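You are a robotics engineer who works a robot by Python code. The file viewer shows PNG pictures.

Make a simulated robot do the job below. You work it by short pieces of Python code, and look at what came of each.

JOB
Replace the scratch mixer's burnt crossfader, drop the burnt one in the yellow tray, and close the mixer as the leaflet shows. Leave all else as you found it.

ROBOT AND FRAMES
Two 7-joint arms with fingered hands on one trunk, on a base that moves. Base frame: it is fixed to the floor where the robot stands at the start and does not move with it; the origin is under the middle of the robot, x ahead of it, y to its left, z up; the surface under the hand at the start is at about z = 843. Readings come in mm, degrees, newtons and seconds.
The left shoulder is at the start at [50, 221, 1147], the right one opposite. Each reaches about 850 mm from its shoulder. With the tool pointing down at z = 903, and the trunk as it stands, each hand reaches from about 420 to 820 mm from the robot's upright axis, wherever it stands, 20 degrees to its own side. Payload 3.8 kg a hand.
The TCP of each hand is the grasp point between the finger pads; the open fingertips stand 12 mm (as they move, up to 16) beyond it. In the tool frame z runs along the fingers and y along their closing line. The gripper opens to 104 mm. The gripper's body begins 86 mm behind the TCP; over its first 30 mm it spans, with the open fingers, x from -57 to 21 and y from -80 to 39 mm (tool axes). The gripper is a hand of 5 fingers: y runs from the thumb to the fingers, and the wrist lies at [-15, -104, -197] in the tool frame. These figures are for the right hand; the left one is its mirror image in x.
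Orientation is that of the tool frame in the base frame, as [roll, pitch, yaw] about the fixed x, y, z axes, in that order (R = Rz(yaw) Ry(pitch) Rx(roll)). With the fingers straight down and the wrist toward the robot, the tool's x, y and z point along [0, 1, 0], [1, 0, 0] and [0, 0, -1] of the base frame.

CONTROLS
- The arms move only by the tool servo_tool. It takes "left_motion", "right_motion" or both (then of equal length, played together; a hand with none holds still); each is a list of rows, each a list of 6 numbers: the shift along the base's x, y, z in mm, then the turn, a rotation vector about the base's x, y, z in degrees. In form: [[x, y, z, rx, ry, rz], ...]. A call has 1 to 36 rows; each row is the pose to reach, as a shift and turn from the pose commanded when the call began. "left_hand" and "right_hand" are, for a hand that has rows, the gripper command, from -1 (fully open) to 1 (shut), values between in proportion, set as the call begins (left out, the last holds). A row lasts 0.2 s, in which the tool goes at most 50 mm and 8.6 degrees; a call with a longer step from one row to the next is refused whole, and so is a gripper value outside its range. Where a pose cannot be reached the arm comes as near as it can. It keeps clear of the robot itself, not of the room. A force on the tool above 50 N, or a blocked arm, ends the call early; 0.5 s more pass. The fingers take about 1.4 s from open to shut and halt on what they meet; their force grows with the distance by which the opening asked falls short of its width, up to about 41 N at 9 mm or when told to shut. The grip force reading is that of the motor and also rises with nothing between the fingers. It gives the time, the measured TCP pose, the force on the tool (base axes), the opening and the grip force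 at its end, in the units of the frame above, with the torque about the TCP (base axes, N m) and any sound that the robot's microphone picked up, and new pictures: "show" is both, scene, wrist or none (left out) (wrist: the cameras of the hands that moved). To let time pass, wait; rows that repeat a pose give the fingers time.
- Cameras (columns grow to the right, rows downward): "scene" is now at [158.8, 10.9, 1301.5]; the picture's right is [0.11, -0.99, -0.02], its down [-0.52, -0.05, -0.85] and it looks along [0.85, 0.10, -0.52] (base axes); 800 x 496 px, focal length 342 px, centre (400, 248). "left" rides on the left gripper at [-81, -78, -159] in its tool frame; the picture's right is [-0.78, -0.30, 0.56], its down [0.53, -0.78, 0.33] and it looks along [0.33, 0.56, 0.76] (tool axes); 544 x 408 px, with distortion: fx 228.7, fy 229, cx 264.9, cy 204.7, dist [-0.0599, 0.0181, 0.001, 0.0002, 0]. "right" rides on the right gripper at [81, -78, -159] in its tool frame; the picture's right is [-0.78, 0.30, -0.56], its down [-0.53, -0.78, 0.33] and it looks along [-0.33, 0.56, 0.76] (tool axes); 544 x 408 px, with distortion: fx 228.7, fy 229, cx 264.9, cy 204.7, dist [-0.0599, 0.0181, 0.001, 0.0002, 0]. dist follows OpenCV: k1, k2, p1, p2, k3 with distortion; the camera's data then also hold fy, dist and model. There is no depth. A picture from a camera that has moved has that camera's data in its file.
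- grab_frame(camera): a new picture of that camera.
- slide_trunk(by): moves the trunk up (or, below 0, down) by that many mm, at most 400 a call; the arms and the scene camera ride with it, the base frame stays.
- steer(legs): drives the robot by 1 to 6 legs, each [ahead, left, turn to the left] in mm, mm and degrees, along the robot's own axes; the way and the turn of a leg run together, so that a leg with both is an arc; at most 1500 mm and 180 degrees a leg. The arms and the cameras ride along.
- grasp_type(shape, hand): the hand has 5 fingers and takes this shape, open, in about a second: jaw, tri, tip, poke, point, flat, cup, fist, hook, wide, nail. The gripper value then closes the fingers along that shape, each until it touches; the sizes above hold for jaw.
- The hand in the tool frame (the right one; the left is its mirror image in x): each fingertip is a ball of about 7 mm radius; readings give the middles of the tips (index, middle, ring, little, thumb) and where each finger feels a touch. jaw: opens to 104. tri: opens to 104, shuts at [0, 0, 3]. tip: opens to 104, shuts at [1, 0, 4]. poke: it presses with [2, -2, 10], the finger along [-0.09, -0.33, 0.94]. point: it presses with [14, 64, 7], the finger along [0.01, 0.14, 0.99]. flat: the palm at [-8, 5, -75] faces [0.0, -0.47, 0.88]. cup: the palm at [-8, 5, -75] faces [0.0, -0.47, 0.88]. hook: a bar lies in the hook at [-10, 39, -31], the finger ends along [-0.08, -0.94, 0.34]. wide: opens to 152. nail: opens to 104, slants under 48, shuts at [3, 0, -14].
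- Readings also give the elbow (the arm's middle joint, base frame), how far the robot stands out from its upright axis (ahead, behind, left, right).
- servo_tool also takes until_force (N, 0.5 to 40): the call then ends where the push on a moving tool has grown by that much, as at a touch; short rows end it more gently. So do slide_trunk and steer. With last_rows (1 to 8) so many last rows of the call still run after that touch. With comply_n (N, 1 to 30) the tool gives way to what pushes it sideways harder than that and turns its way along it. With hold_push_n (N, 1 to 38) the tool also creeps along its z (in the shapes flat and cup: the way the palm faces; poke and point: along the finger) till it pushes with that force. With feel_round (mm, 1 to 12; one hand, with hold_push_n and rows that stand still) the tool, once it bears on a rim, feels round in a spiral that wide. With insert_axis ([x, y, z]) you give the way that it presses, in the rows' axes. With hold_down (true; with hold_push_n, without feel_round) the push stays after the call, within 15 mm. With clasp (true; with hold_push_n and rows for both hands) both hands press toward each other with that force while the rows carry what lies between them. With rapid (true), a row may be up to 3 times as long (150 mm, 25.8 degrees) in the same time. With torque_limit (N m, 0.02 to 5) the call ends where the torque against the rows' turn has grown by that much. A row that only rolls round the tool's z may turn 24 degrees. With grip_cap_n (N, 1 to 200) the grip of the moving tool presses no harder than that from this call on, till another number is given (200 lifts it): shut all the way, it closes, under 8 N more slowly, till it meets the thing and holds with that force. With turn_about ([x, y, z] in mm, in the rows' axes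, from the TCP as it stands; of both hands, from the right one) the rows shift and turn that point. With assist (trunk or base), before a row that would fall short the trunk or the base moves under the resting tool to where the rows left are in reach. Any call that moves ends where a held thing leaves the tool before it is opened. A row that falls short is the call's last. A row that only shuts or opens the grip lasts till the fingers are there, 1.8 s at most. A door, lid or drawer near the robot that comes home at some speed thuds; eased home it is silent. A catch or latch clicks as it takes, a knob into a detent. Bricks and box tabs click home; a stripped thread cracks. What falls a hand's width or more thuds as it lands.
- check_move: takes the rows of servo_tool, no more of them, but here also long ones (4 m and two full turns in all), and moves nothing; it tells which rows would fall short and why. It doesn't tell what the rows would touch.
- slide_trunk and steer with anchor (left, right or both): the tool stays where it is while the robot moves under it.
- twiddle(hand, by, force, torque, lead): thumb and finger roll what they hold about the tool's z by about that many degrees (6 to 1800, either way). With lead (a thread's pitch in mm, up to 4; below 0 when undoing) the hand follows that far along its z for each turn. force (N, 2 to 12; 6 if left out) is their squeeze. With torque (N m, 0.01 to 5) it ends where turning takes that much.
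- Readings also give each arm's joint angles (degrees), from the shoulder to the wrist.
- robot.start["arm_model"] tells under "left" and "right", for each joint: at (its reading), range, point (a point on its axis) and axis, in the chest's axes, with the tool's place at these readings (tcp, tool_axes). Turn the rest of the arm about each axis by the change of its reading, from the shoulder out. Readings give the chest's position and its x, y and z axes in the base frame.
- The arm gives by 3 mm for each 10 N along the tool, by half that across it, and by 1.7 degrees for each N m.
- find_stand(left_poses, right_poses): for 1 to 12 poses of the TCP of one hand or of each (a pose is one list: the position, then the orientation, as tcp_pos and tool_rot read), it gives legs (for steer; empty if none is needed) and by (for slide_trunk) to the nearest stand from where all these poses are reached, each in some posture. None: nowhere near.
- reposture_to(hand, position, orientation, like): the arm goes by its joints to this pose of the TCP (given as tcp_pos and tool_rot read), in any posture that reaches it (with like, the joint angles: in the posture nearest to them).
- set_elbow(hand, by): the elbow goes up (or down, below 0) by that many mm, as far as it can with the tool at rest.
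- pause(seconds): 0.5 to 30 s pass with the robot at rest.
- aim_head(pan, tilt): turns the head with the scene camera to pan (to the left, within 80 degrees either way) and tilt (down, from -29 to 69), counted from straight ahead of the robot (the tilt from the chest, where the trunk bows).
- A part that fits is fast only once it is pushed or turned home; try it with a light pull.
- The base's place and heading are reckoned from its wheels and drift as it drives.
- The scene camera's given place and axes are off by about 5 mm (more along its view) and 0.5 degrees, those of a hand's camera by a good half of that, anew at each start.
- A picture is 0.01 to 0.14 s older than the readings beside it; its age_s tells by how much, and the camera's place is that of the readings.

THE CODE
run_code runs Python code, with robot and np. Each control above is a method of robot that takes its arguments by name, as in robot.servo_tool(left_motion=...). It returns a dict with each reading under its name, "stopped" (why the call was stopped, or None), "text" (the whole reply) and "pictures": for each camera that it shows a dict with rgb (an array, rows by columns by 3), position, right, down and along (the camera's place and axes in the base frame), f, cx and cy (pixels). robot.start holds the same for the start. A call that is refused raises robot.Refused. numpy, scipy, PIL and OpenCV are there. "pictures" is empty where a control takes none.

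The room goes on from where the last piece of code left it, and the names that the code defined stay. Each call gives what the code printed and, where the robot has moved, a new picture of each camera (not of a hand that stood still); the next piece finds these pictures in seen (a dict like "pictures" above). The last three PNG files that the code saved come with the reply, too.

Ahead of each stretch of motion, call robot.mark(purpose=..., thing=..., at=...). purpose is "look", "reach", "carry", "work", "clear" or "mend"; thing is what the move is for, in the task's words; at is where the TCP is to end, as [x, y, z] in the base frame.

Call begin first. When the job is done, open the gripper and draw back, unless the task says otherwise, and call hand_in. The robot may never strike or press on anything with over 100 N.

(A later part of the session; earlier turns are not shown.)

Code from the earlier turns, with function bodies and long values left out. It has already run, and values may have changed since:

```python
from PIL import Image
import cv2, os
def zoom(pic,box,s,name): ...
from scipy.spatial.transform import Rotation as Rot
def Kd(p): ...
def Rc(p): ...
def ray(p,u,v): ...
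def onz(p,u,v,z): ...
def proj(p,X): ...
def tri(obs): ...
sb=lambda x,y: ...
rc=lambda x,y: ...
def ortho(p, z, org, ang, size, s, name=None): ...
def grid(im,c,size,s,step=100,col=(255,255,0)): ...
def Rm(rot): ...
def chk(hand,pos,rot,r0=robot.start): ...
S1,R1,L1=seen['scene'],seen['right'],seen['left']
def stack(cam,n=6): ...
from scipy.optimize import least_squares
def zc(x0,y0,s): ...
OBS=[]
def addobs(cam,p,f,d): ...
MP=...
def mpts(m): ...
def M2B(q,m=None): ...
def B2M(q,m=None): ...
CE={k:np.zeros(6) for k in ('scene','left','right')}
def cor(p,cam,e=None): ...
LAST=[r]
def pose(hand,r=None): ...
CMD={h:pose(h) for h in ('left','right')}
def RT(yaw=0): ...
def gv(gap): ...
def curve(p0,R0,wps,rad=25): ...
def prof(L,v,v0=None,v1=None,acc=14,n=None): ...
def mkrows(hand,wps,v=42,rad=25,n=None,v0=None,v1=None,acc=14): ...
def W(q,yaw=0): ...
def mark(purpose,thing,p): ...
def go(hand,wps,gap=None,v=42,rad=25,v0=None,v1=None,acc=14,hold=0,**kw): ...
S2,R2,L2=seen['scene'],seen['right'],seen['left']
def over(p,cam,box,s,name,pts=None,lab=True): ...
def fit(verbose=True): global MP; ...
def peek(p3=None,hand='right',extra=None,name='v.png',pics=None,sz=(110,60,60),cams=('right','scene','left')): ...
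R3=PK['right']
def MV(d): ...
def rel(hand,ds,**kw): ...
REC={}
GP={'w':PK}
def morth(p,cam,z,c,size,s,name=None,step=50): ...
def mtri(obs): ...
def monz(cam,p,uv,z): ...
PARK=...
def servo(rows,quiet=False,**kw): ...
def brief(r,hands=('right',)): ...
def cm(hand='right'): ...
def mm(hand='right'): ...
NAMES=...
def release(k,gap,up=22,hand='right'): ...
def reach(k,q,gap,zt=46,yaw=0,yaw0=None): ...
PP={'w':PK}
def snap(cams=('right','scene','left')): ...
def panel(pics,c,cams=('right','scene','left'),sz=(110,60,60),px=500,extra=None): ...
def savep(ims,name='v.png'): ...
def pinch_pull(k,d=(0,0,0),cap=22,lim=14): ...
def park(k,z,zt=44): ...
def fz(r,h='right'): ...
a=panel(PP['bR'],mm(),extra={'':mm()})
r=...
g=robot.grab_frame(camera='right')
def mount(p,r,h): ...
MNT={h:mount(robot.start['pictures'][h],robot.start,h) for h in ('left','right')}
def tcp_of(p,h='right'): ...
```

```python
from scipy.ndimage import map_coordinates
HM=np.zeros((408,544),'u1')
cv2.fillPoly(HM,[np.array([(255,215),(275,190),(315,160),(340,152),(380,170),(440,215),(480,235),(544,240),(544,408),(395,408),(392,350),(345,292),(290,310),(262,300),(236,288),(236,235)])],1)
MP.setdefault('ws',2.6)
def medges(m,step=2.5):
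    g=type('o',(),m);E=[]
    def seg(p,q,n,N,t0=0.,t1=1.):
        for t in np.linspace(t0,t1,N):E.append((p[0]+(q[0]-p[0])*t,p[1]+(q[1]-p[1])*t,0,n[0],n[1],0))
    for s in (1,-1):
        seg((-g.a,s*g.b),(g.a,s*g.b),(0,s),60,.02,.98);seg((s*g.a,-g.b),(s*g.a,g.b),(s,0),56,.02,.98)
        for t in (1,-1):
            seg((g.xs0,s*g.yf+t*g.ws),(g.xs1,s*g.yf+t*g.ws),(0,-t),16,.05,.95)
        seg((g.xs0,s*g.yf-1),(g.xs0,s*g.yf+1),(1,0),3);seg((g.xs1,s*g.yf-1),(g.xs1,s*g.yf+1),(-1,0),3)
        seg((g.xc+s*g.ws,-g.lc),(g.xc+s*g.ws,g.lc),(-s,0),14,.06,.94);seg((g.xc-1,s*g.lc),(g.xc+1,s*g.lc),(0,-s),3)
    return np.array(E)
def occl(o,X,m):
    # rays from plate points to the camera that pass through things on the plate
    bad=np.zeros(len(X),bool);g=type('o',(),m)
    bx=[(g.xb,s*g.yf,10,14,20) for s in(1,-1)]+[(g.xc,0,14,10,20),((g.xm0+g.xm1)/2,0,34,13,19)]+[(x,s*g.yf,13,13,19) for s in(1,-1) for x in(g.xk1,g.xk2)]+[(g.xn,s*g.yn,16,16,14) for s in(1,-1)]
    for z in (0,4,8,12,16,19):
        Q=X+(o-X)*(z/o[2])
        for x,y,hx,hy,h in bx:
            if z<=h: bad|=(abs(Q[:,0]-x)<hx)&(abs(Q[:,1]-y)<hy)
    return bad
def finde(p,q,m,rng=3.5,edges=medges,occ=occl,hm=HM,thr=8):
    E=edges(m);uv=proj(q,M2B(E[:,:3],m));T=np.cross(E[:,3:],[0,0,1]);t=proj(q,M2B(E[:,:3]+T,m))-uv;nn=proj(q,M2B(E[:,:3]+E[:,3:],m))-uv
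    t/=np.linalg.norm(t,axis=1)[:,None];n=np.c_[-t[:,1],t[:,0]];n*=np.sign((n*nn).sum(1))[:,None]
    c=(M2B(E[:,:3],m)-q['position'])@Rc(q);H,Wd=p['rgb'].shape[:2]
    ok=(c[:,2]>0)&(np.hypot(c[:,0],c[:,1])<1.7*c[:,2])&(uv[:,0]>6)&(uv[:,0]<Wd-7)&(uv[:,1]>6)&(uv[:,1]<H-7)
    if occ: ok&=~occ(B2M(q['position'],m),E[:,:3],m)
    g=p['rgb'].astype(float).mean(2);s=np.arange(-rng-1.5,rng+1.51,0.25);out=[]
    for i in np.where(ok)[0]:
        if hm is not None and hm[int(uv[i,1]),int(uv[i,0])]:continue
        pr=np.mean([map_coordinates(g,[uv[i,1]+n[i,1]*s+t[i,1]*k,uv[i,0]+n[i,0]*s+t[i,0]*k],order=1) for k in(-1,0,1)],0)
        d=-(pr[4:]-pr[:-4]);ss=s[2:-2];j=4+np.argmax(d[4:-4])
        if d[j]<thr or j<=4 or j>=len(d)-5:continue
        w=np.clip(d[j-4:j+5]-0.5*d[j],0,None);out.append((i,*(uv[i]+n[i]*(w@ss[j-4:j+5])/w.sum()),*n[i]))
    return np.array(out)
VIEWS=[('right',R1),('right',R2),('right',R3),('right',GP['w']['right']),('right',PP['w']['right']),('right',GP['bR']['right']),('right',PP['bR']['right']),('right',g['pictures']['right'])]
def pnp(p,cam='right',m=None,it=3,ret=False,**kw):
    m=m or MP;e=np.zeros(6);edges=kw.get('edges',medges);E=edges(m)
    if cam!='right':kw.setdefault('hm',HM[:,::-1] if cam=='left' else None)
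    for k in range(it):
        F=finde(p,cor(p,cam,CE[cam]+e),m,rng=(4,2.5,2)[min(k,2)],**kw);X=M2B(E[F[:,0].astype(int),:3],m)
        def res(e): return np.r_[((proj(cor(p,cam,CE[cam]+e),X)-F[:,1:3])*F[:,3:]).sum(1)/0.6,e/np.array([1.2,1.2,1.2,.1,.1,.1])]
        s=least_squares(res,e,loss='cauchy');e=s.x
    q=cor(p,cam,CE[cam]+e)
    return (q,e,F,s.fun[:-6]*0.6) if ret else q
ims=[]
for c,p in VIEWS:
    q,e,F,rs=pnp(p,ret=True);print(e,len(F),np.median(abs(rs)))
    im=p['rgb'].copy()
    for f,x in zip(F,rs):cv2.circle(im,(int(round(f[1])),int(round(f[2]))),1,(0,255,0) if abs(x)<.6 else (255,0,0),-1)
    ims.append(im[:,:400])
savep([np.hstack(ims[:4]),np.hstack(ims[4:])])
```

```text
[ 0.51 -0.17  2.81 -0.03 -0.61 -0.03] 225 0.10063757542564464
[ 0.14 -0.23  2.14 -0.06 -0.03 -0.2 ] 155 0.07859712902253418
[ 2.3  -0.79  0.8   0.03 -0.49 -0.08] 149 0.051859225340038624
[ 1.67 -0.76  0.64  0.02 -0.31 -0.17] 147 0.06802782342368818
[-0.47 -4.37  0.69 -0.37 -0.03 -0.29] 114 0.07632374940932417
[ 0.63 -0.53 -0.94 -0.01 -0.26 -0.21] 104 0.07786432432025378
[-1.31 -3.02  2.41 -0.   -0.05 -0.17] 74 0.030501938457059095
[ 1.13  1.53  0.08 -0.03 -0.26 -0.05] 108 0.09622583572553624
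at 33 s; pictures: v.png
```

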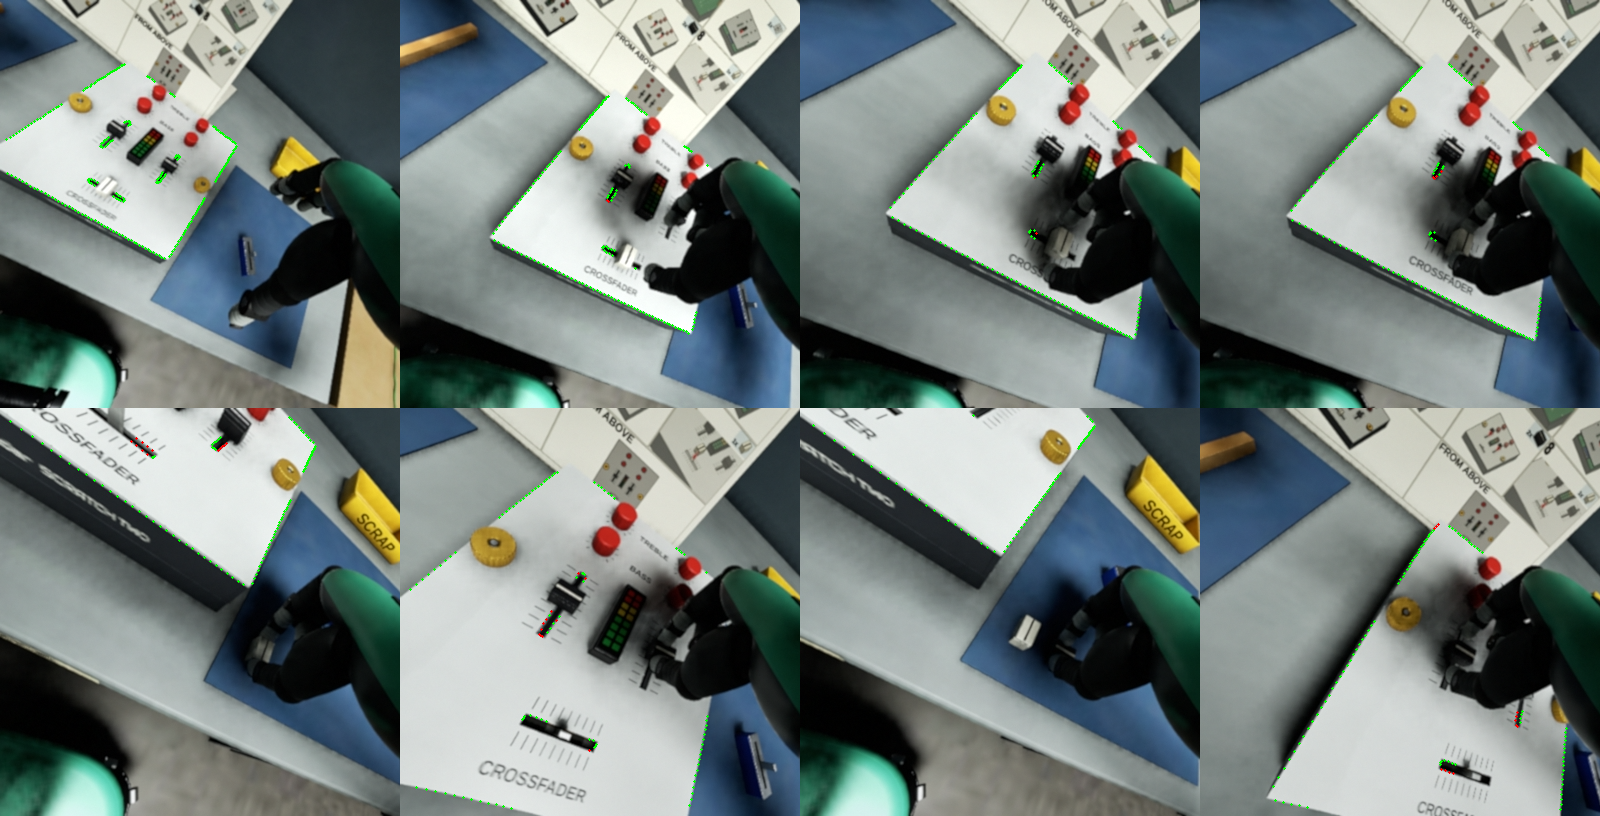

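```python
VIEWS+=[('left',L1),('left',L2),('scene',S1),('left',GP['bR']['left']),('scene',PP['w']['scene'])]
TIPS=[('right',np.array([0.2,-26,3.5]),zc(220,170,8)(268,822)),('right',np.array([0.2,25.6,3.9]),zc(220,170,8)(414,384))]
AX={'right':np.array([[-0.78,0.30,-0.56],[-0.53,-0.78,0.33],[-0.33,0.56,0.76]]).T}
for h,sg in (('right',1),('left',-1)):
    u,_,vt=np.linalg.svd(MNT[h][1]);MNT[h]=(np.array([81*sg,-78,-159.]),u@vt)
def toolcam(h,p):
    q=dict(p);q['position']=MNT[h][0];q['right'],q['down'],q['along']=MNT[h][1].T;return q
def bundle():
    global MP
    FF=[pnp(p,c,ret=True)[2] for c,p in VIEWS]
    keys=list(MP);cams=list(CE);n0=len(keys)+18
    x0=np.r_[[MP[k] for k in keys],np.concatenate([CE[c] for c in cams]),np.zeros(6*len(VIEWS))]
    def un(x): return dict(zip(keys,x)),{c:x[len(keys)+6*i:len(keys)+6*i+6] for i,c in enumerate(cams)}
    def res(x):
        m,ce=un(x);d=mpts(m);E=M2B(medges(m)[:,:3],m);o=[]
        for i,((cam,p),F) in enumerate(zip(VIEWS,FF)):
            e=x[n0+6*i:n0+6*i+6];q=cor(p,cam,ce[cam]+e)
            rr=((proj(q,E[F[:,0].astype(int)])-F[:,1:3])*F[:,3:]).sum(1)/0.7;o.append(np.sign(rr)*np.sqrt(np.log1p(rr*rr)))
            o.append(e/np.array([.9,.9,.9,.08,.08,.08]))
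            for c2,p2,ob in OBS:
                if p2 is p:o.append((proj(q,M2B([d[k] for k in ob],m))-np.array(list(ob.values()))).ravel()/0.6)
        o.append(ce['scene']/np.array([3,3,5,.4,.4,.4]))
        for c in ('left','right'):o.append(ce[c]/np.array([1.7,1.7,2.5,.25,.25,.25]))
        for c,X,uv in TIPS:o.append((proj(cor(toolcam(c,R2),c,ce[c]),X)[0]-uv)/0.8)
        return np.concatenate(o)
    s=least_squares(res,x0,max_nfev=12);m,ce=un(s.x);MP=m;CE.update(ce)
    sd=np.sqrt(np.diag(np.linalg.inv(s.jac.T@s.jac)))
    print({k:(round(float(v),2),round(float(e),2)) for (k,v),e in zip(m.items(),sd)});print({k:np.round(v,2).tolist() for k,v in ce.items()})
    print(np.round(s.x[n0:].reshape(-1,6),2));print(s.fun[-4:])
MP0=dict(MP)
bundle()
def vtcp(p,h='right',**kw):
    q=pnp(p,h,**kw);t=cor(toolcam(h,p),h);R=Rot.from_matrix(Rc(q)@Rc(t).T)
    e=Rot.from_euler('z',-MP['yaw'],degrees=True).apply((R*RT(0).inv()).as_rotvec(degrees=True))
    return B2M(q['position']-R.apply(t['position'])),e
for k in ('w','bR'):
    print(k,vtcp(GP[k]['right']),B2M(M2B(REC[k]['gc'],MP0)),B2M(M2B(REC[k]['g'],MP0)))
    print(k,vtcp(PP[k]['right']),B2M(M2B(REC[k]['pc'],MP0)),B2M(M2B(REC[k]['p'],MP0)))
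print(vtcp(g['pictures']['right']),cm(),mm())
```

```text
{'X': (758.51, 0.5), 'Y': (-62.98, 0.75), 'Z': (901.42, 1.2), 'yaw': (-45.5, 0.11), 'a': (130.42, 0.3), 'b': (120.32, 0.26), 'xs0': (-36.27, 0.18), 'xs1': (26.65, 0.22), 'yf': (45.1, 0.11), 'xc': (-87.85, 0.24), 'lc': (25.76, 0.11), 'xk1': (62.94, 0.53), 'xk2': (104.59, 0.64), 'hk': (17.46, 0.44), 'yn': (104.22, 0.39), 'xn': (0.19, 0.62), 'hs': (13.67, 0.78), 'xb': (-4.85, 0.44), 'hb': (18.6, 0.55), 'yw': (-0.04, 0.33), 'hw': (19.03, 0.65), 'xm0': (-31.1, 0.43), 'xm1': (31.43, 0.55), 'wm': (9.86, 0.19), 'hm': (17.99, 0.52), 'ws': (3.03, 0.05)}
{'scene': [1.18, -5.15, 1.77, -0.61, -0.15, -0.06], 'left': [-0.25, 0.69, 4.92, -0.15, 0.26, 0.01], 'right': [-1.13, 2.85, -0.02, -0.43, -0.4, 0.2]}
[[ 0.15  0.88 -0.42 -0.04 -0.03  0.01]
 [ 0.82  0.26  0.22 -0.01  0.05  0.04]
 [ 0.13 -0.23 -0.07  0.06 -0.02  0.01]
 [ 0.18 -0.14 -0.31  0.07  0.01 -0.03]
 [-0.59 -0.75  0.93 -0.08  0.01 -0.03]
 [ 0.32 -0.28 -0.9   0.03 -0.01 -0.02]
 [-0.61  0.33  0.66 -0.05 -0.01 -0.03]
 [-0.01  0.54 -0.36 -0.02 -0.03  0.05]
 [-0.57  0.03  0.32  0.07 -0.03 -0.05]
 [ 0.18 -0.01 -0.23 -0.03  0.    0.01]
 [ 0.02 -0.3   0.05 -0.03  0.   -0.01]
 [ 0.32  0.17  0.55 -0.05  0.05  0.04]
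 [ 0.09 -0.17  0.01  0.   -0.01  0.01]]
[-0.34 -0.95 -0.25  1.25]
w (array([-87.5 ,   0.42,  20.16]), array([-0.25,  0.08,  0.2 ])) [-86.65   1.68  18.66] [-87.9    0.7   19.78]
w (array([-141.27, -167.99,  -42.08]), array([-0.31,  0.01, -0.38])) [-141.38 -168.61  -44.44] [-141.6  -167.35  -43.72]
bR (array([ -5.61, -43.37,  20.72]), array([-0.01, -0.03, -0.27])) [ -4.78 -43.09  18.76] [ -5.57 -41.93  19.18]
bR (array([-140.65, -203.83,  -41.5 ]), array([-0.13,  0.03, -0.29])) [-141.32 -203.61  -44.44] [-141.63 -204.34  -41.92]
(array([-5.49, 46.63, 20.86]), array([-0.08,  0.02, -0.36])) [-4.72 46.31 18.76] [-4.03 49.09 20.38]
at 33 s; pictures: none, as the robot has not moved
```

```python
for k in REC:
    for a in ('g','gc','p','pc'): REC[k][a]=B2M(M2B(REC[k][a],MP0))
    REC[k]['gv']=vtcp(GP[k]['right'])[0];REC[k]['pv']=vtcp(PP[k]['right'])[0]
    REC[k]['gc']=REC[k]['gc']+[-0.8,0,2.0];REC[k]['pc']=REC[k]['pc']+[-0.8,0,2.0]
CMD['right']=(CMD['right'][0]+MV((-0.8,0,2.0)),CMD['right'][1])
PARK['bL']=(-141.5,-239)
r=pinch_pull('bL',(0.2,-0.7,-1.5));REC['bL']['gv']=vtcp(GP['bL']['right'])[0];print(REC['bL'])
if not r['stopped'] and r['right_finger_gap']>8:
    r=park('bL',REC['bL']['gc'][2]-63.0,zt=47);a=panel(PP['bL'],cm(),extra={'':cm()})
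    if -0.5<fz(r)<8:
        release('bL',26)
        r=reach('kFR',(62.8,-44.3,17.5),30,zt=49)
        PK=snap();print(vtcp(PK['right']))
        savep([a,panel(PK,cm(),extra={'':cm(),'k':mpts(MP)['kFR']})],'w.png')
```

```text
t34.5 right M[-5.8 46.6 18.7] rot[-0.1  0.  -0.2] dcmd[-0.5  1.  -0.6] Fm[ 0.2 -0.2  0.1] T[-0.02, -0.02, 0.03] gap9.0 ff16.2 touch[[1.2, 6.5, 4.9], None, None, None, [0.5, -8.6, 2.8]]
t36.3 right M[-5.1 44.4 46.4] rot[-0.1 -0.1 -0. ] dcmd[ 0.2 -1.2 -0.9] F[-0.1 -0.3 -0.7] T[0.01, 0.02, 0.01] gap8.8 ff21.9 touch[[1.3, 5.5, 4.2], None, None, None, [-0.2, -8.8, 1.2]]
{'g': array([-5.78, 46.6 , 18.68]), 'gc': array([-5.32, 45.61, 19.26]), 'gap': 9.0, 'touch': [[1.2, 6.5, 4.9], None, None, None, [0.5, -8.6, 2.8]], 'gv': array([-4.67, 45.72, 19.21])}
t39.4 right M[-142.1 -237.4  -43.6] rot[-0.1 -0.1 -0. ] dcmd[-0.6  1.6  0.1] F[ 0.6  0.1 -0.7] T[0.02, 0.01, 0.0] gap9.5 ff21.8 touch[[0.4, 5.8, 3.7], None, None, None, [1.1, -8.2, 2.0]]
at 39 s; pictures: scene, right, v.png
```

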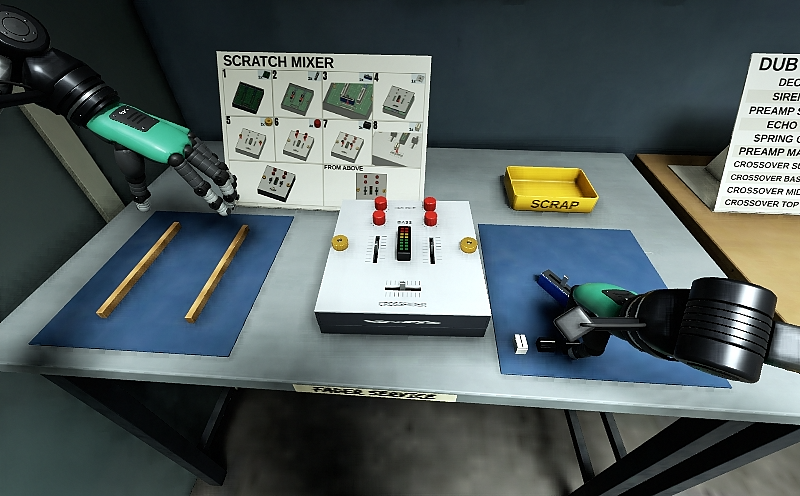

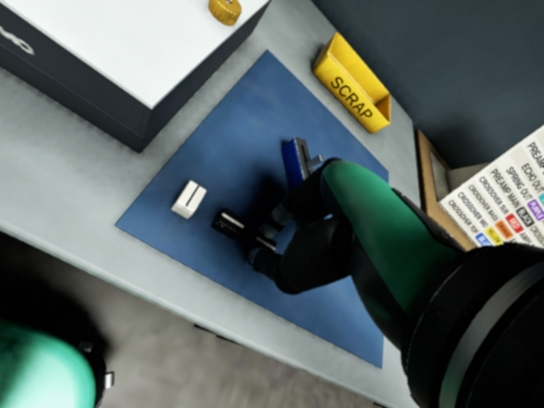

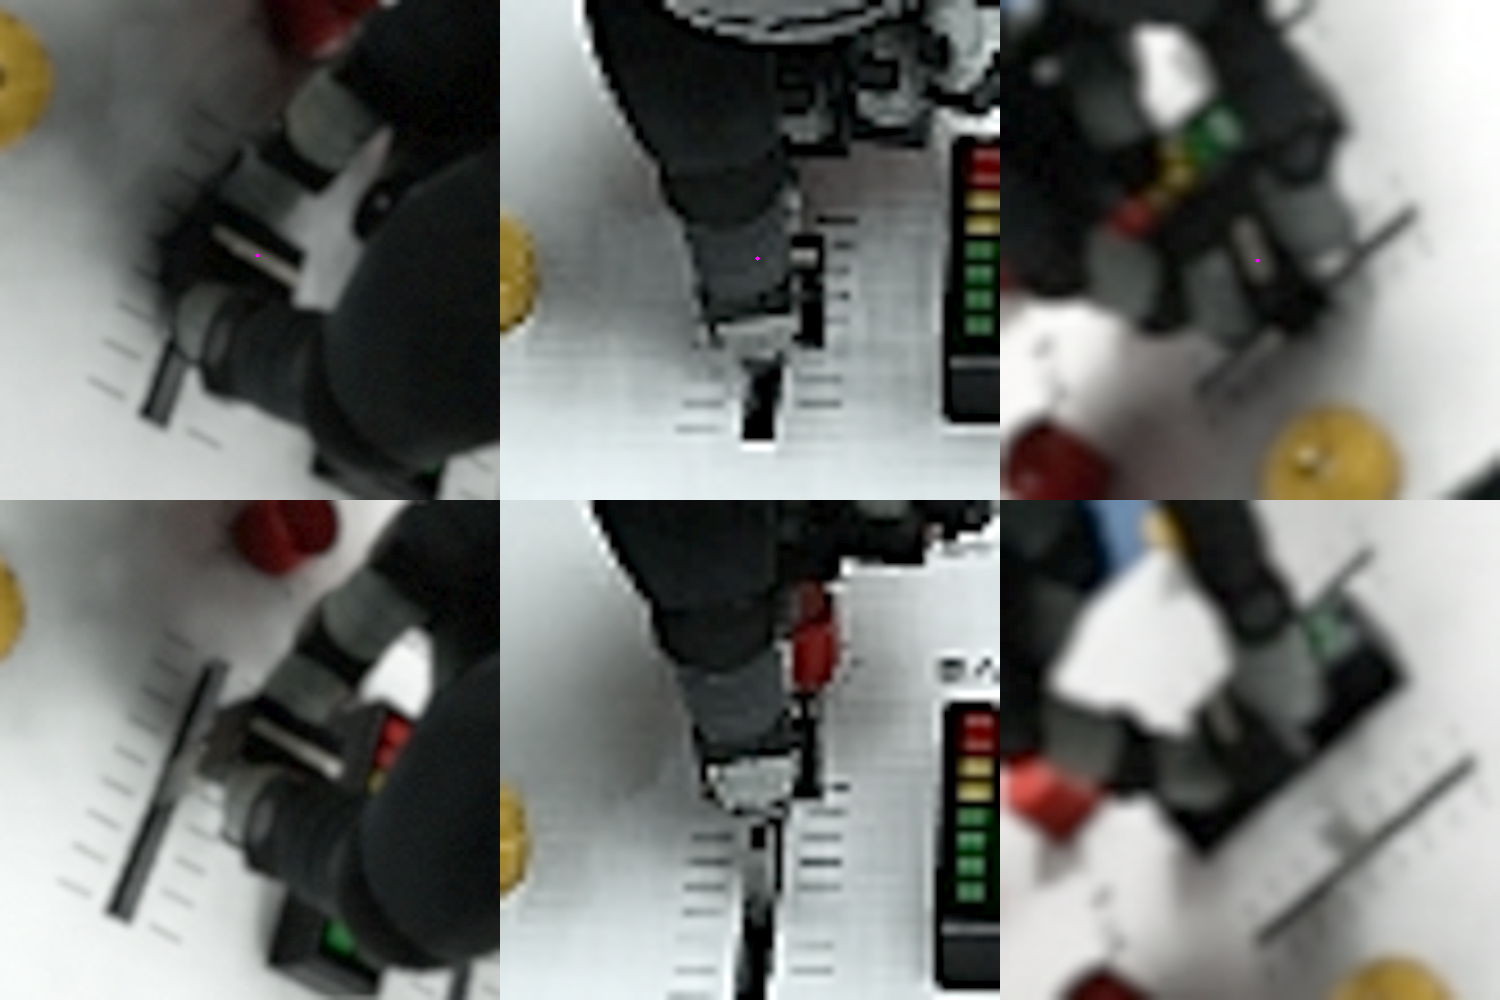

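```python
def touchdown(k,d=4,step=0.8,f=1.2):
    r=rel('right',[(0,0,-step*i) for i in range(1,int(d/step)+1)],until_force=f)
    REC[k].update(p=mm(),pc=cm());PP[k]=snap();return r
r=touchdown('bL',3.2);a=panel(PP['bL'],cm(),extra={'':cm()})
release('bL',26)
r=reach('kFR',(62.8,-44.4,17.5),30,zt=49)
PK=snap();print(vtcp(PK['right']),cm())
savep([a,panel(PK,cm(),extra={'':cm(),'k':mpts(MP)['kFR']})],'w.png')
```

```text
t40.6 right M[-141.1 -237.7  -43.3] rot[-0.1 -0.1 -0. ] dcmd[0.4 1.3 0.4] F[-0.8 -0.4  0.6] T[0.01, 0.0, 0.02] gap9.6 ff21.9 touch[[1.3, 6.4, 4.1], None, None, None, [0.9, -7.8, 2.1]]
   | stopped in row 3 (right hand): the force on the tool changed by as much as was asked; the commanded pose now lies on the row's line, as far along as the tool got
t42.8 right M[-140.3 -239.   -22.3] rot[-0.1 -0.1 -0. ] dcmd[ 1.2  0.  -0.6] F[-0.3 -0.6 -0.5] T[0.01, 0.04, -0.01] gap24.5 ff0.2 touch
t45.6 right M[ 63.9 -41.4  17.9] rot[-0.1 -0.2  0.1] dcmd[1.1 3.  0.4] F[-3.   0.8  3.6] T[-0.05, -0.1, 0.03] gap26.9 ff0.1 touch[[-0.4, 31.0, -1.8], None, None, None, None]
(array([ 63.97, -42.39,  18.33]), array([-0.04, -0.15, -0.06])) [ 62.8 -44.4  17.5]
at 46 s; pictures: scene, right, w.png
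```

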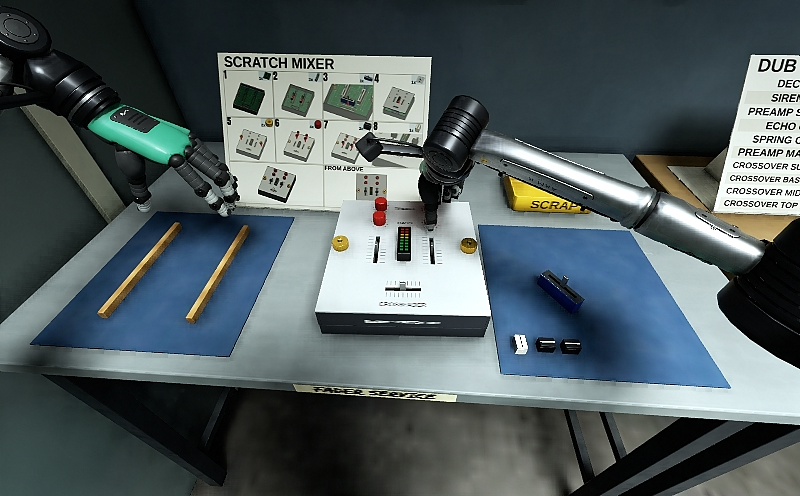

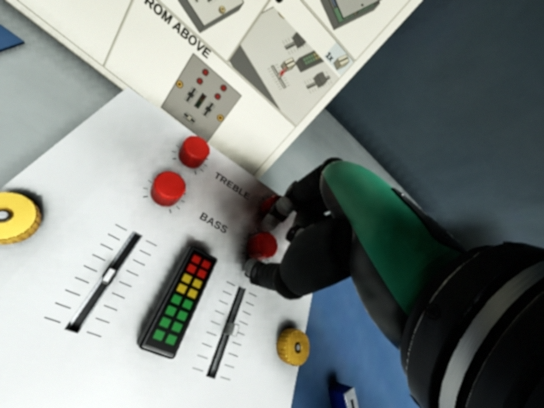

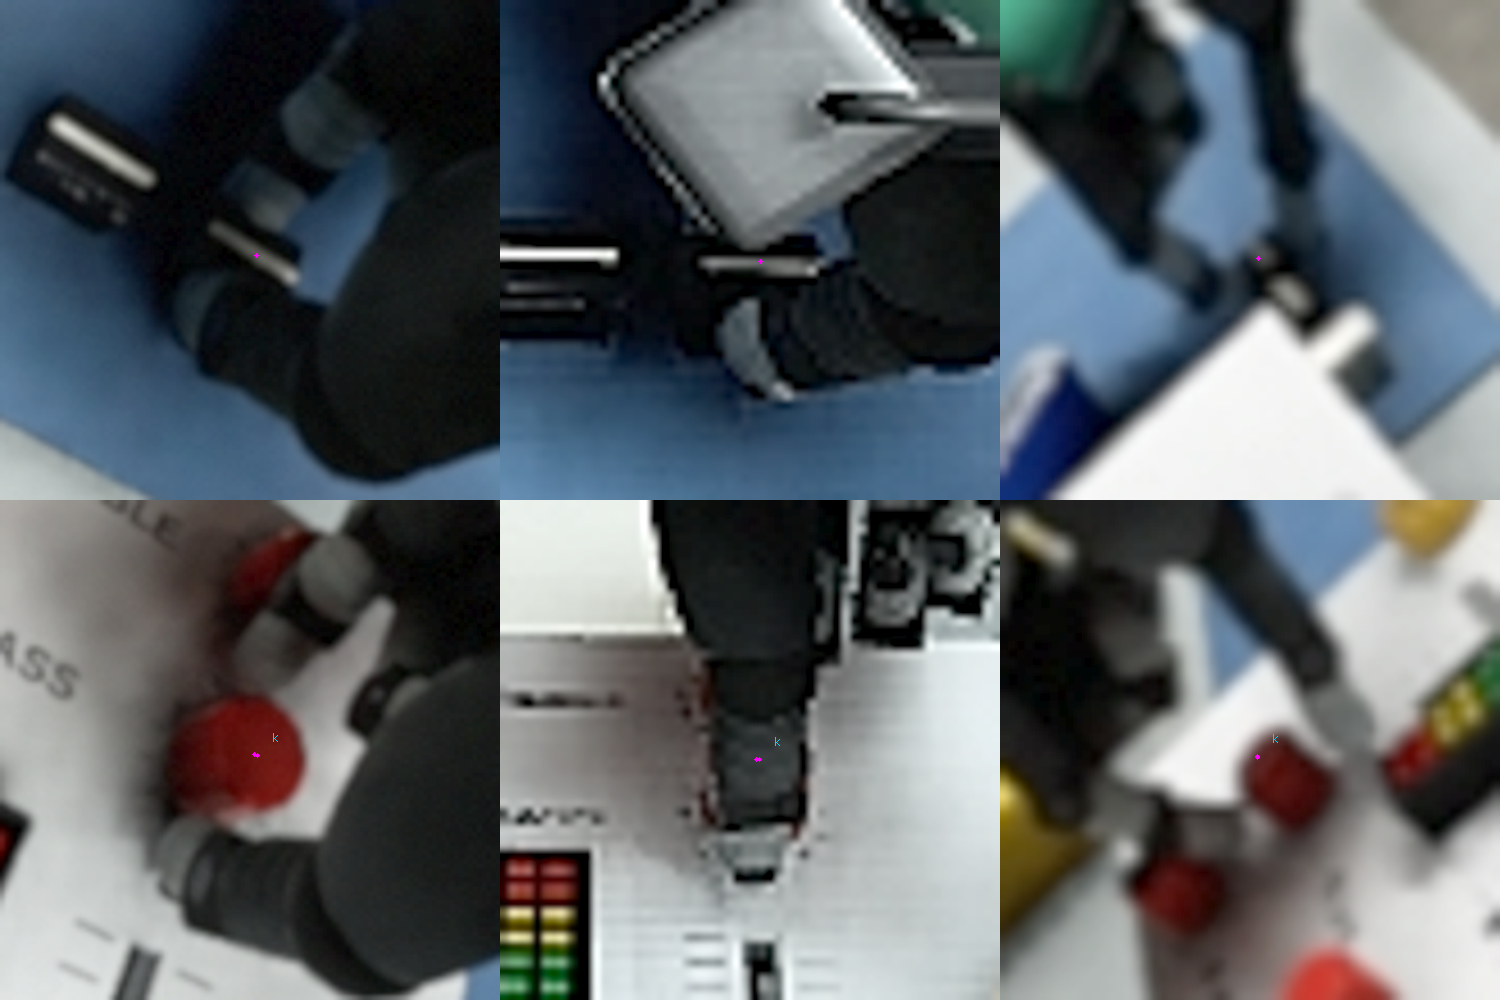

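```python
def pinch_pull(k,d=(0,0,0),cap=22,lim=14,n=4):
    mark("work",NAMES[k],CMD['right'][0]+[0,0,29])
    r=rel('right',[d]*n,right_hand=1,grip_cap_n=cap)
    REC[k]=dict(g=mm(),gc=cm(),gap=r['right_finger_gap'],touch=r.get('right_touch'));GP[k]=snap();REC[k]['gv']=vtcp(GP[k]['right'])[0]
    print('visual',REC[k]['gv'],'cmd',cm());a=panel(GP[k],cm(),extra={'':REC[k]['gv']})
    r=rel('right',[(0,0,z) for z in (2,5,9,14,19,24,28)],until_force=lim)
    b=panel(snap(),cm()-[0,0,12]);savep([a,b]);return r
print(LAST[0]['chest position'],LAST[0]['chest axes'],LAST[0]['robot x, y, heading'],LAST[0]['right_joint angles'])
r=pinch_pull('kFR',(-1.2,-1.7,-0.3))
```

```text
[367.7, 324.7, 1153.0] [[0.7101, -0.69, -0.1399], [0.6969, 0.7172, -0.0002], [0.1005, -0.0973, 0.9902]] [361.1, 330.1, -44.2] [83.1, 25.3, -75.0, 85.4, -136.2, 77.8, -119.7]
t46.9 right M[ 63.2 -44.2  15.7] rot[-0.1 -0.1 -0. ] dcmd[ 1.6  1.9 -1.5] Fm[-0.   1.4  0.6] T[0.03, 0.0, 0.02] gap14.7 ff22.0 touch[[0.2, 11.3, 4.2], None, None, None, [-0.2, -10.6, 2.9]]
visual [ 63.19 -45.31  15.38] cmd [ 61.6 -46.1  17.2]
t48.7 right M[ 62.8 -45.2  43. ] rot[-0.1 -0.1 -0. ] dcmd[ 1.2  0.9 -2.2] F[0.1 1.2 0.3] T[0.0, -0.02, -0.02] gap14.7 ff22.0 touch[[0.1, 12.0, 4.2], None, None, None, [0.2, -9.9, 2.4]]
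   | heard: pop
at 49 s; pictures: scene, right, v.png
```

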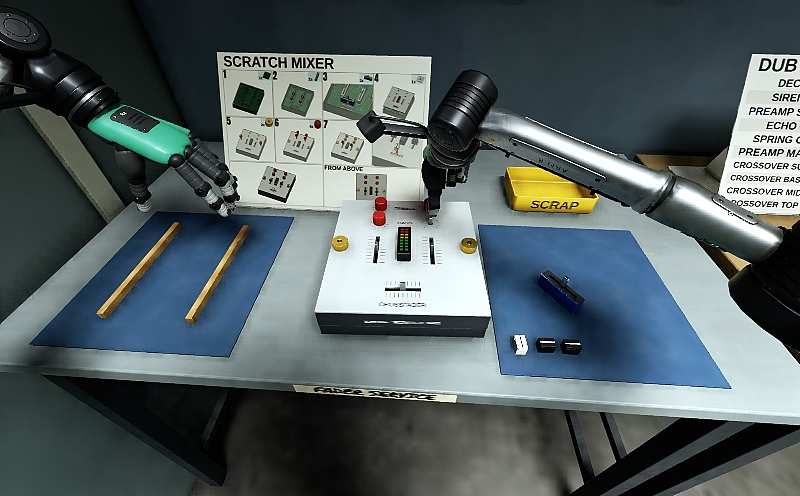

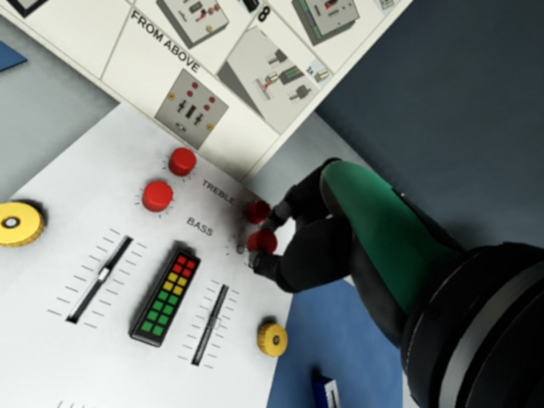

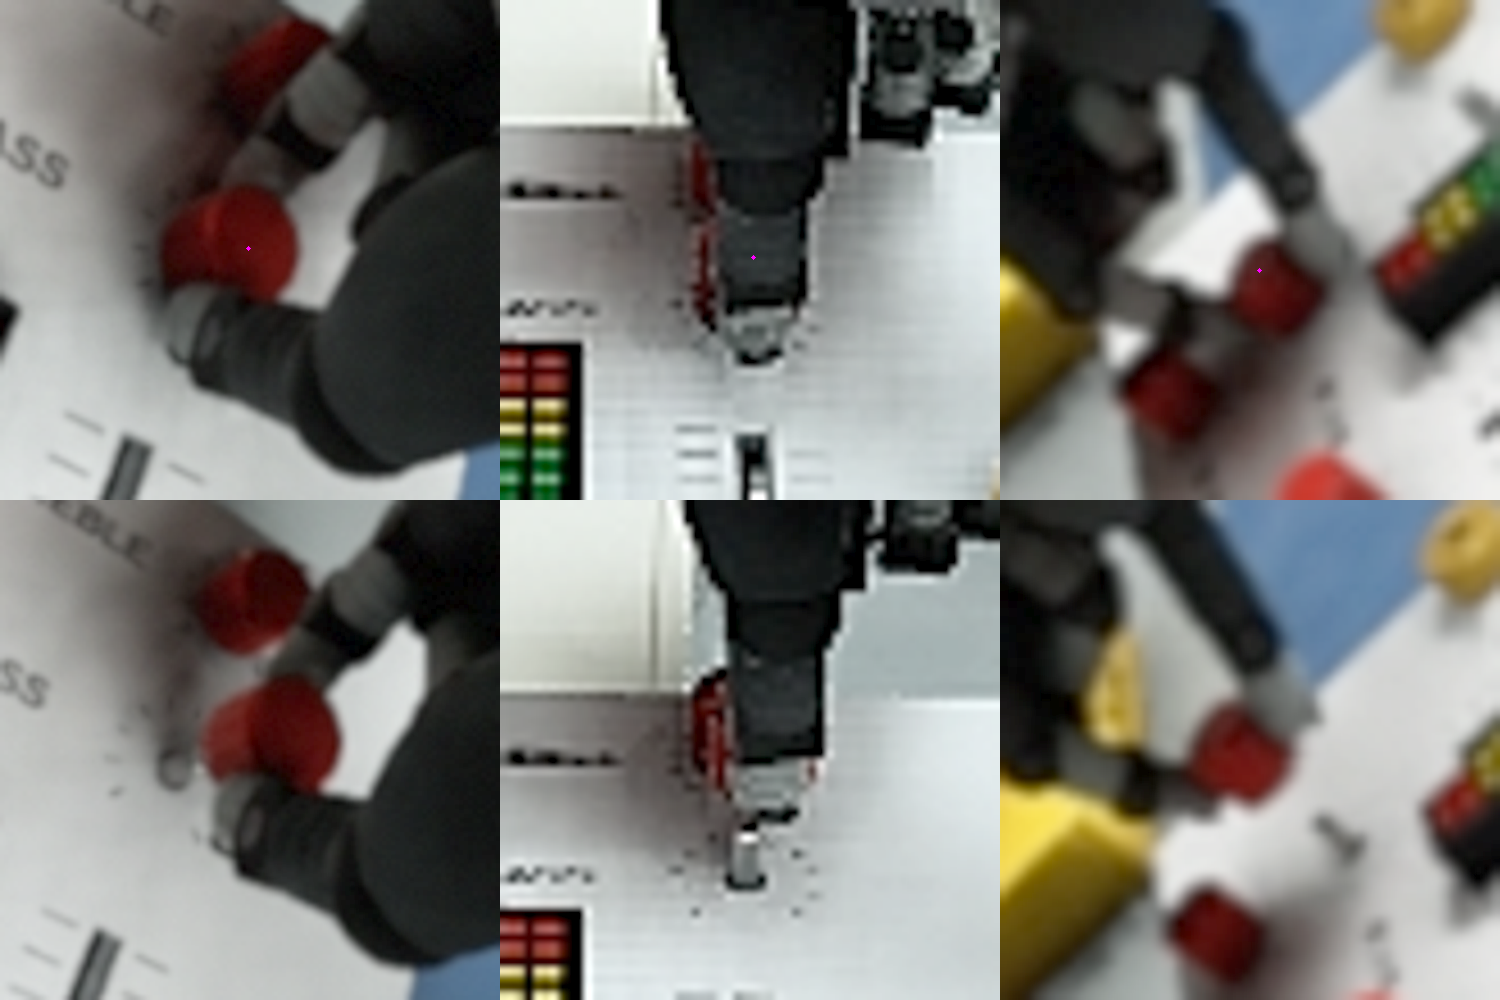

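```python
def shiftcmd(d,h='right'): CMD[h]=(CMD[h][0]+MV(d),CMD[h][1])
shiftcmd((1.4,0.9,-1.9));REC['kFR']['gc']=REC['kFR']['gc']+[1.4,0.9,-1.9]
r=park('kFR',-42.5,zt=46)
r=touchdown('kFR',7,1.0)
print(cm())
savep([panel(PP['kFR'],cm(),extra={'':cm()})])
```

```text
t51.2 right M[  82.3 -173.9  -44.4] rot[-0.1 -0.1 -0. ] dcmd[-2.7  1.1 -1.9] F[-0.2  0.1 -0.1] T[0.03, -0.04, 0.0] gap14.7 ff22.1 touch[[0.5, 11.8, 3.8], None, None, None, [-0.9, -9.4, 3.1]]
t53.3 right M[  83.6 -175.9  -46.1] rot[-0.1 -0.1 -0. ] dcmd[-1.4 -0.9  0. ] F[-0.4  0.3  0.7] T[-0.04, -0.01, 0.01] gap14.7 ff22.4 touch[[-0.1, 11.8, 3.6], None, None, None, [0.2, -10.2, 3.5]]
   | stopped in row 7 (right hand): the force on the tool changed by as much as was asked; the commanded pose now lies on the row's line, as far along as the tool got
[  85.   -175.    -46.12]
at 53 s; pictures: scene, right, v.png
```

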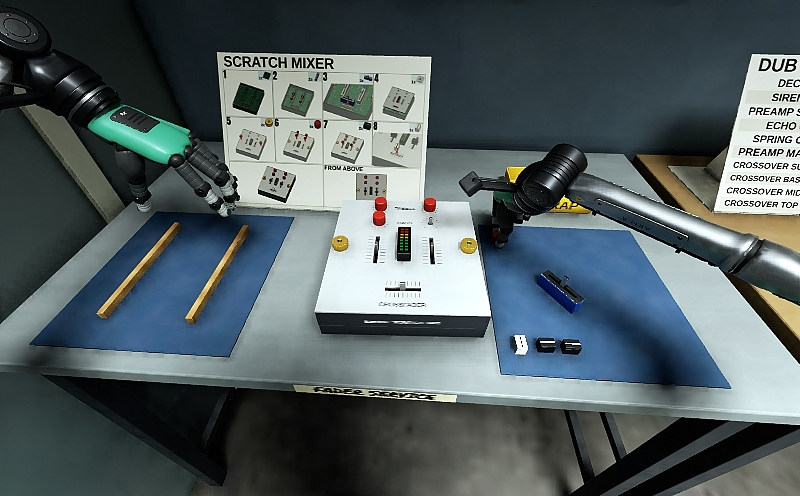

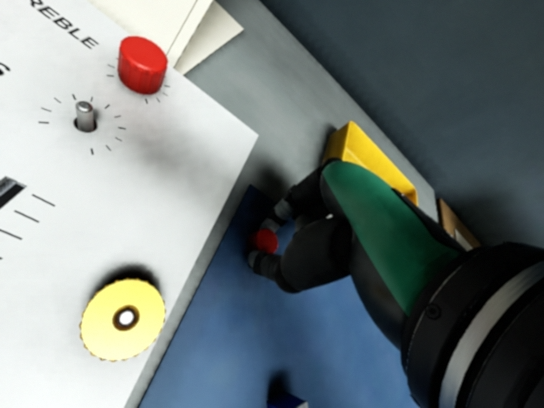

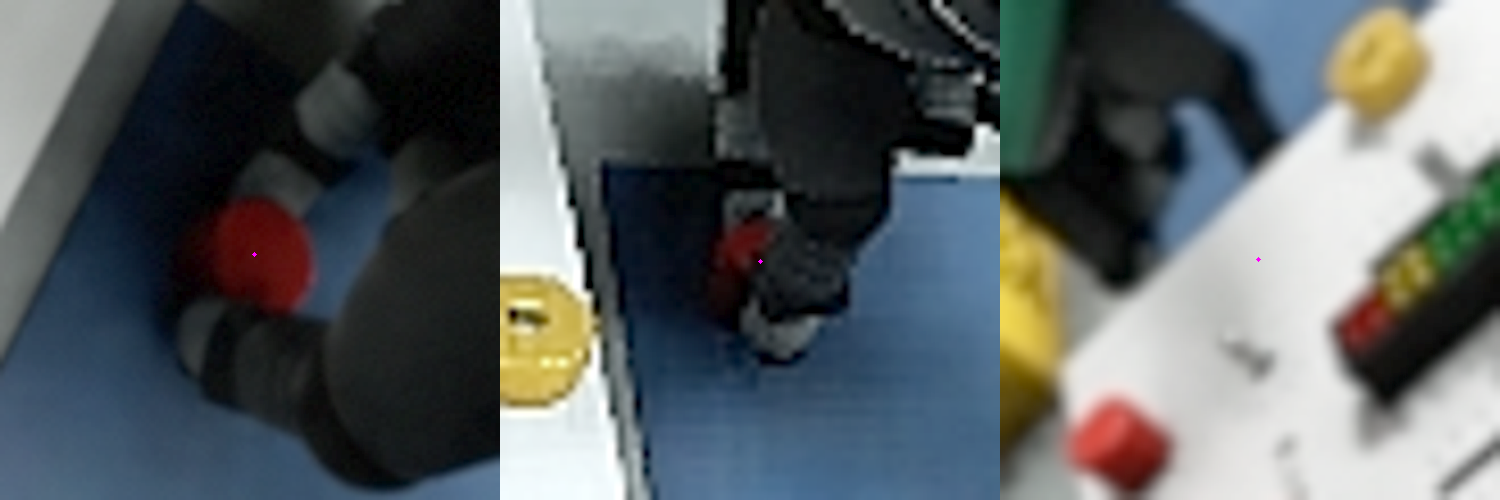

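```python
shiftcmd((0,0,-0.6));REC['kFR']['pc']=cm()
release('kFR',30)
r=reach('kBR',(104.8,-44.6,16.0),30,zt=48)
PK=snap();V=vtcp(PK['right']);print(V,cm())
savep([panel(PK,cm(),extra={'':V[0],'k':mpts(MP)['kBR']})],'w.png')
```

```text
t55.5 right M[  84.5 -175.4  -24. ] rot[-0.1 -0.1 -0. ] dcmd[-0.5 -0.4  0.7] F[-0.1  0.4 -0.2] T[-0.01, -0.01, 0.0] gap32.5 ff0.1 touch
t57.6 right M[103.8 -45.8  15. ] rot[-0.2  0.  -0. ] dcmd[-1.  -1.2 -1. ] F[-0.1 -0.4  0.7] T[0.02, -0.02, 0.01] gap32.5 ff0.0 touch
(array([102.75, -47.17,  14.85]), array([-0.07,  0.04, -0.2 ])) [104.8 -44.6  16. ]
at 58 s; pictures: scene, right, w.png
```

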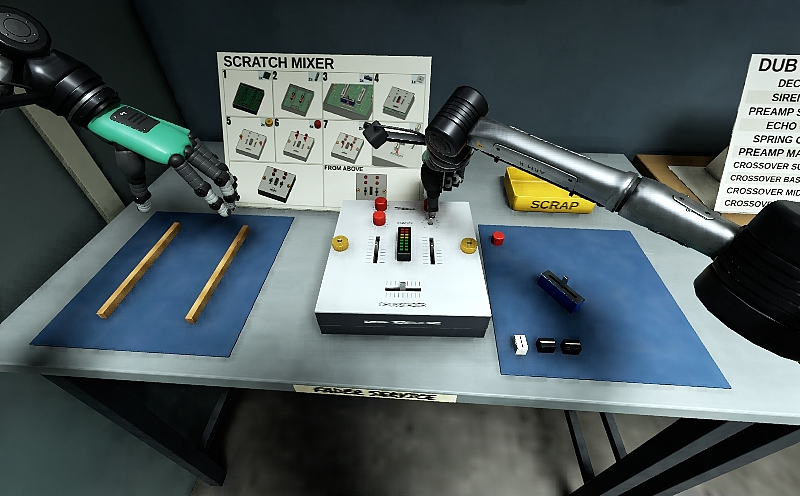

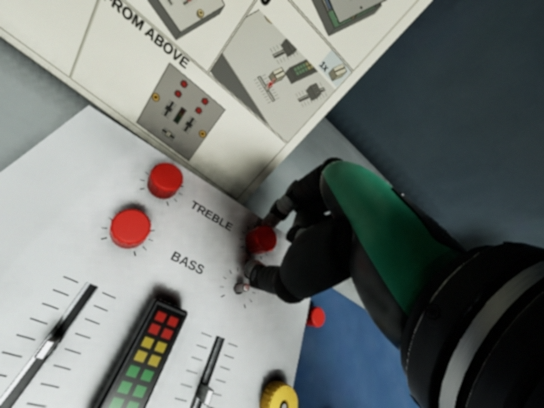

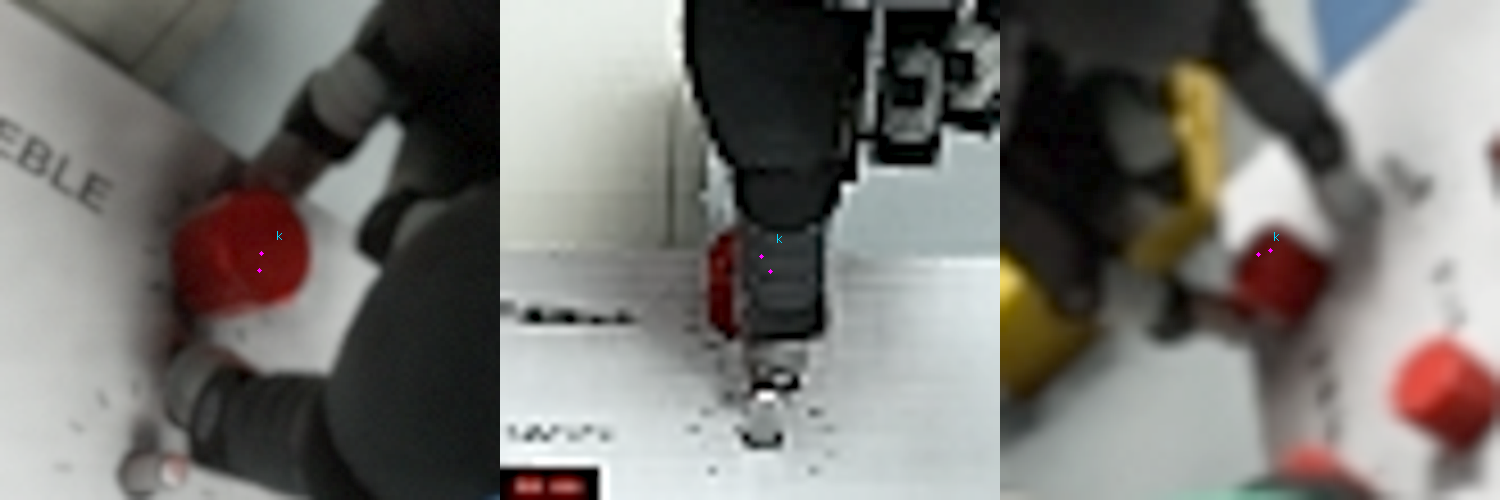

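```python
from scipy.spatial import ConvexHull
def cmap(p,kind):
    im=p['rgb'].astype(float);R_,G_,B_=im[...,0],im[...,1],im[...,2]
    if kind=='red': return R_-0.5*(G_+B_)
    if kind=='gold': return 0.5*(R_+G_)-B_
def sdpoly(pts,uv):
    h=ConvexHull(uv);return (pts@h.equations[:,:2].T+h.equations[:,2]).max(1)
def cyl(c,r,z0,z1,tilt=(0,0)):
    t=np.linspace(0,2*np.pi,40,endpoint=False);Q=np.vstack([np.c_[r*np.cos(t),r*np.sin(t),np.full(40,z-z1)] for z in(z0,z1)])
    return Rot.from_rotvec([tilt[0],tilt[1],0],degrees=True).apply(Q)+[c[0],c[1],z1]
def outline(p,q,c,r,z0,z1,kind='red',rng=5,thr=12):
    uv=proj(q,M2B(cyl(c,r,z0,z1)));h=ConvexHull(uv);V=uv[h.vertices];cen=V.mean(0);g=cmap(p,kind);out=[]
    for a in np.linspace(0,2*np.pi,60,endpoint=False):
        d=np.array([np.cos(a),np.sin(a)]);den=h.equations[:,:2]@d;t=(-(h.equations[:,:2]@cen+h.equations[:,2])/np.where(den>1e-6,den,1e-6));t0=t[den>1e-6].min()
        s=np.arange(t0-rng-1,t0+rng+1,0.25);pr=map_coordinates(g,[cen[1]+d[1]*s,cen[0]+d[0]*s],order=1);dd=-(pr[4:]-pr[:-4]);j=4+np.argmax(dd[4:-4])
        if dd[j]<thr*0.5 or j<=4 or j>=len(dd)-5:continue
        w=np.clip(dd[j-4:j+5]-0.5*dd[j],0,None);out.append(cen+d*(w@s[2:-2][j-4:j+5])/w.sum())
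    return np.array(out)
KV=[(p,pnp(p)) for p in (R1,R3,GP['bR']['right'],GP['kFR']['right'],PP['kFR']['right'],PK['right'])]
dat=[]
for i,(p,q) in enumerate(KV):
    for k in ('kFL','kBL','kBR','kFR'):
        if (k=='kFR' and i>0) or (k=='kBR' and i in(1,3,5)) or (i==4 and k!='kBR'):continue
        c=mpts(MP)[k];dat.append((q,k,outline(p,q,c,10,2,17.5)))
def res(x):
    return np.concatenate([sdpoly(o,proj(q,M2B(cyl((x[0] if k[1]=='F' else x[1],x[2] if k[2]=='L' else x[3]),x[4],x[5],x[6])))) for q,k,o in dat])
s=least_squares(res,[63,105,45,-45,10,2,17.5],loss='cauchy',f_scale=0.5);print(s.x,np.median(abs(s.fun)))
KR,KZ0,KZ1=s.x[4:]
def findcyl(p,q,c,r,z0,z1,kind='red',name=None):
    c=np.array(c[:2],float)
    for rng in (5,3):
        o=outline(p,q,c,r,z0,z1,kind,rng)
        def rs(x):
            d=sdpoly(o,proj(q,M2B(cyl(x,r,z0,z1))));return np.where(d<0,np.sign(d)*np.sqrt(np.log1p((d/0.5)**2)),np.sqrt(2*np.log1p((d/0.7)**2)))
        s=least_squares(rs,c);c=s.x
    return c,int((abs(s.fun)<0.9).sum())
for p in (GP['kFR']['right'],PK['right']):
    q=pnp(p);v=vtcp(p)[0];c,n=findcyl(p,q,v,KR,KZ0,KZ1);print(v,c,n,c-v[:2])
```

```text
[ 63.1  104.9   45.06 -44.88  10.41   2.53  18.41] 0.30875831557017364
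[ 63.19 -45.31  15.38] [ 62.95 -44.17] 33 [-0.25  1.15]
[102.75 -47.17  14.85] [104.51 -44.51] 35 [1.76 2.66]
at 58 s; pictures: none, as the robot has not moved
```

```python
MP.update(xk1=63.05,xk2=104.9,hk=18.4)
def sync(v,h='right',w=1.0): CMD[h]=(CMD[h][0]+w*(M2B(v)-CMD[h][0]),CMD[h][1])
sync(V[0])
r=rel('right',[(1.9,2.4,1.2)])
r=pinch_pull('kBR',n=3)
p=GP['kBR']['right'];c,n=findcyl(p,pnp(p),cm(),KR,KZ0,KZ1);print('knob-tcp',c-REC['kBR']['gv'][:2],n)
if not r['stopped'] and r['right_finger_gap']>10:
    r=park('kBR',-43.0,zt=46);r=touchdown('kBR',6,1.0);a=panel(PP['kBR'],cm(),extra={'':cm()})
    release('kBR',29)
    r=reach('kFL',(62.5,45,38),27,zt=48)
    PK=snap();V=vtcp(PK['right']);print(V,cm())
    savep([a,panel(PK,cm()-[0,0,10],extra={'':V[0],'k':mpts(MP)['kFL']})],'w.png')
```

```text
t58.2 right M[105.8 -45.1  16.3] rot[-0.2  0.1 -0.1] dcmd[ 1.2 -0.4  0.2] F[-0.   0.3  1. ] T[0.04, 0.0, 0.0] gap32.5 ff0.0 touch
t60.1 right M[106.  -45.5  15.9] rot[-0.  -0.1 -0.1] dcmd[ 1.4 -0.7 -0.2] Fm[ 0.8 -0.   0.1] T[-0.02, 0.01, 0.03] gap14.9 ff21.9 touch[[-0.7, 10.1, 3.9], None, None, None, [0.3, -12.3, 2.2]]
visual [106.05 -44.88  16.65] cmd [104.65 -44.77  16.05]
t61.9 right M[106.7 -44.2  45.1] rot[ 0.   0.  -0.1] dcmd[2.1 0.6 1. ] F[-0.1 -0.  -0.1] T[0.0, 0.01, -0.02] gap14.7 ff22.5 touch[[0.0, 9.9, 4.3], None, None, None, [0.1, -12.4, 1.8]]
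   | heard: pop
knob-tcp [-1.19  0.46] 26
t64.2 right M[  86.1 -209.2  -40.3] rot[-0.1  0.1 -0.2] dcmd[1.1 0.8 2.7] F[-1.3  0.4  0. ] T[0.02, 0.02, -0.01] gap14.7 ff22.0 touch[[0.5, 9.7, 4.2], None, None, None, [0.2, -12.0, 2.4]]
t65.8 right M[  87.6 -207.4  -44.8] rot[-0.1  0.  -0.1] dcmd[2.6 2.6 0. ] F[-0.8  0.3  1.9] T[-0.01, 0.01, 0.0] gap14.7 ff21.8 touch[[0.2, 10.5, 4.6], None, None, None, [0.7, -12.5, 1.8]]
   | stopped in row 5 (right hand): the force on the tool changed by as much as was asked; the commanded pose now lies on the row's line, as far along as the tool got
t68.0 right M[  84.5 -206.8  -22.2] rot[-0.1  0.  -0.1] dcmd[-0.5  3.2  0.6] F[ 0.1 -1.  -0.4] T[-0.02, 0.02, -0.01] gap32.2 ff0.0 touch
t70.6 right M[64.8 46.6 37.6] rot[-0.2  0.  -0.1] dcmd[ 2.3  1.6 -0.4] F[-0.1  0.4  0.4] T[0.01, 0.03, 0.02] gap25.1 ff0.1 touch
(array([63.87, 45.56, 37.51]), array([-0.35,  0.  , -0.35])) [62.5 45.  38. ]
at 71 s; pictures: scene, right, v.png, w.png
```

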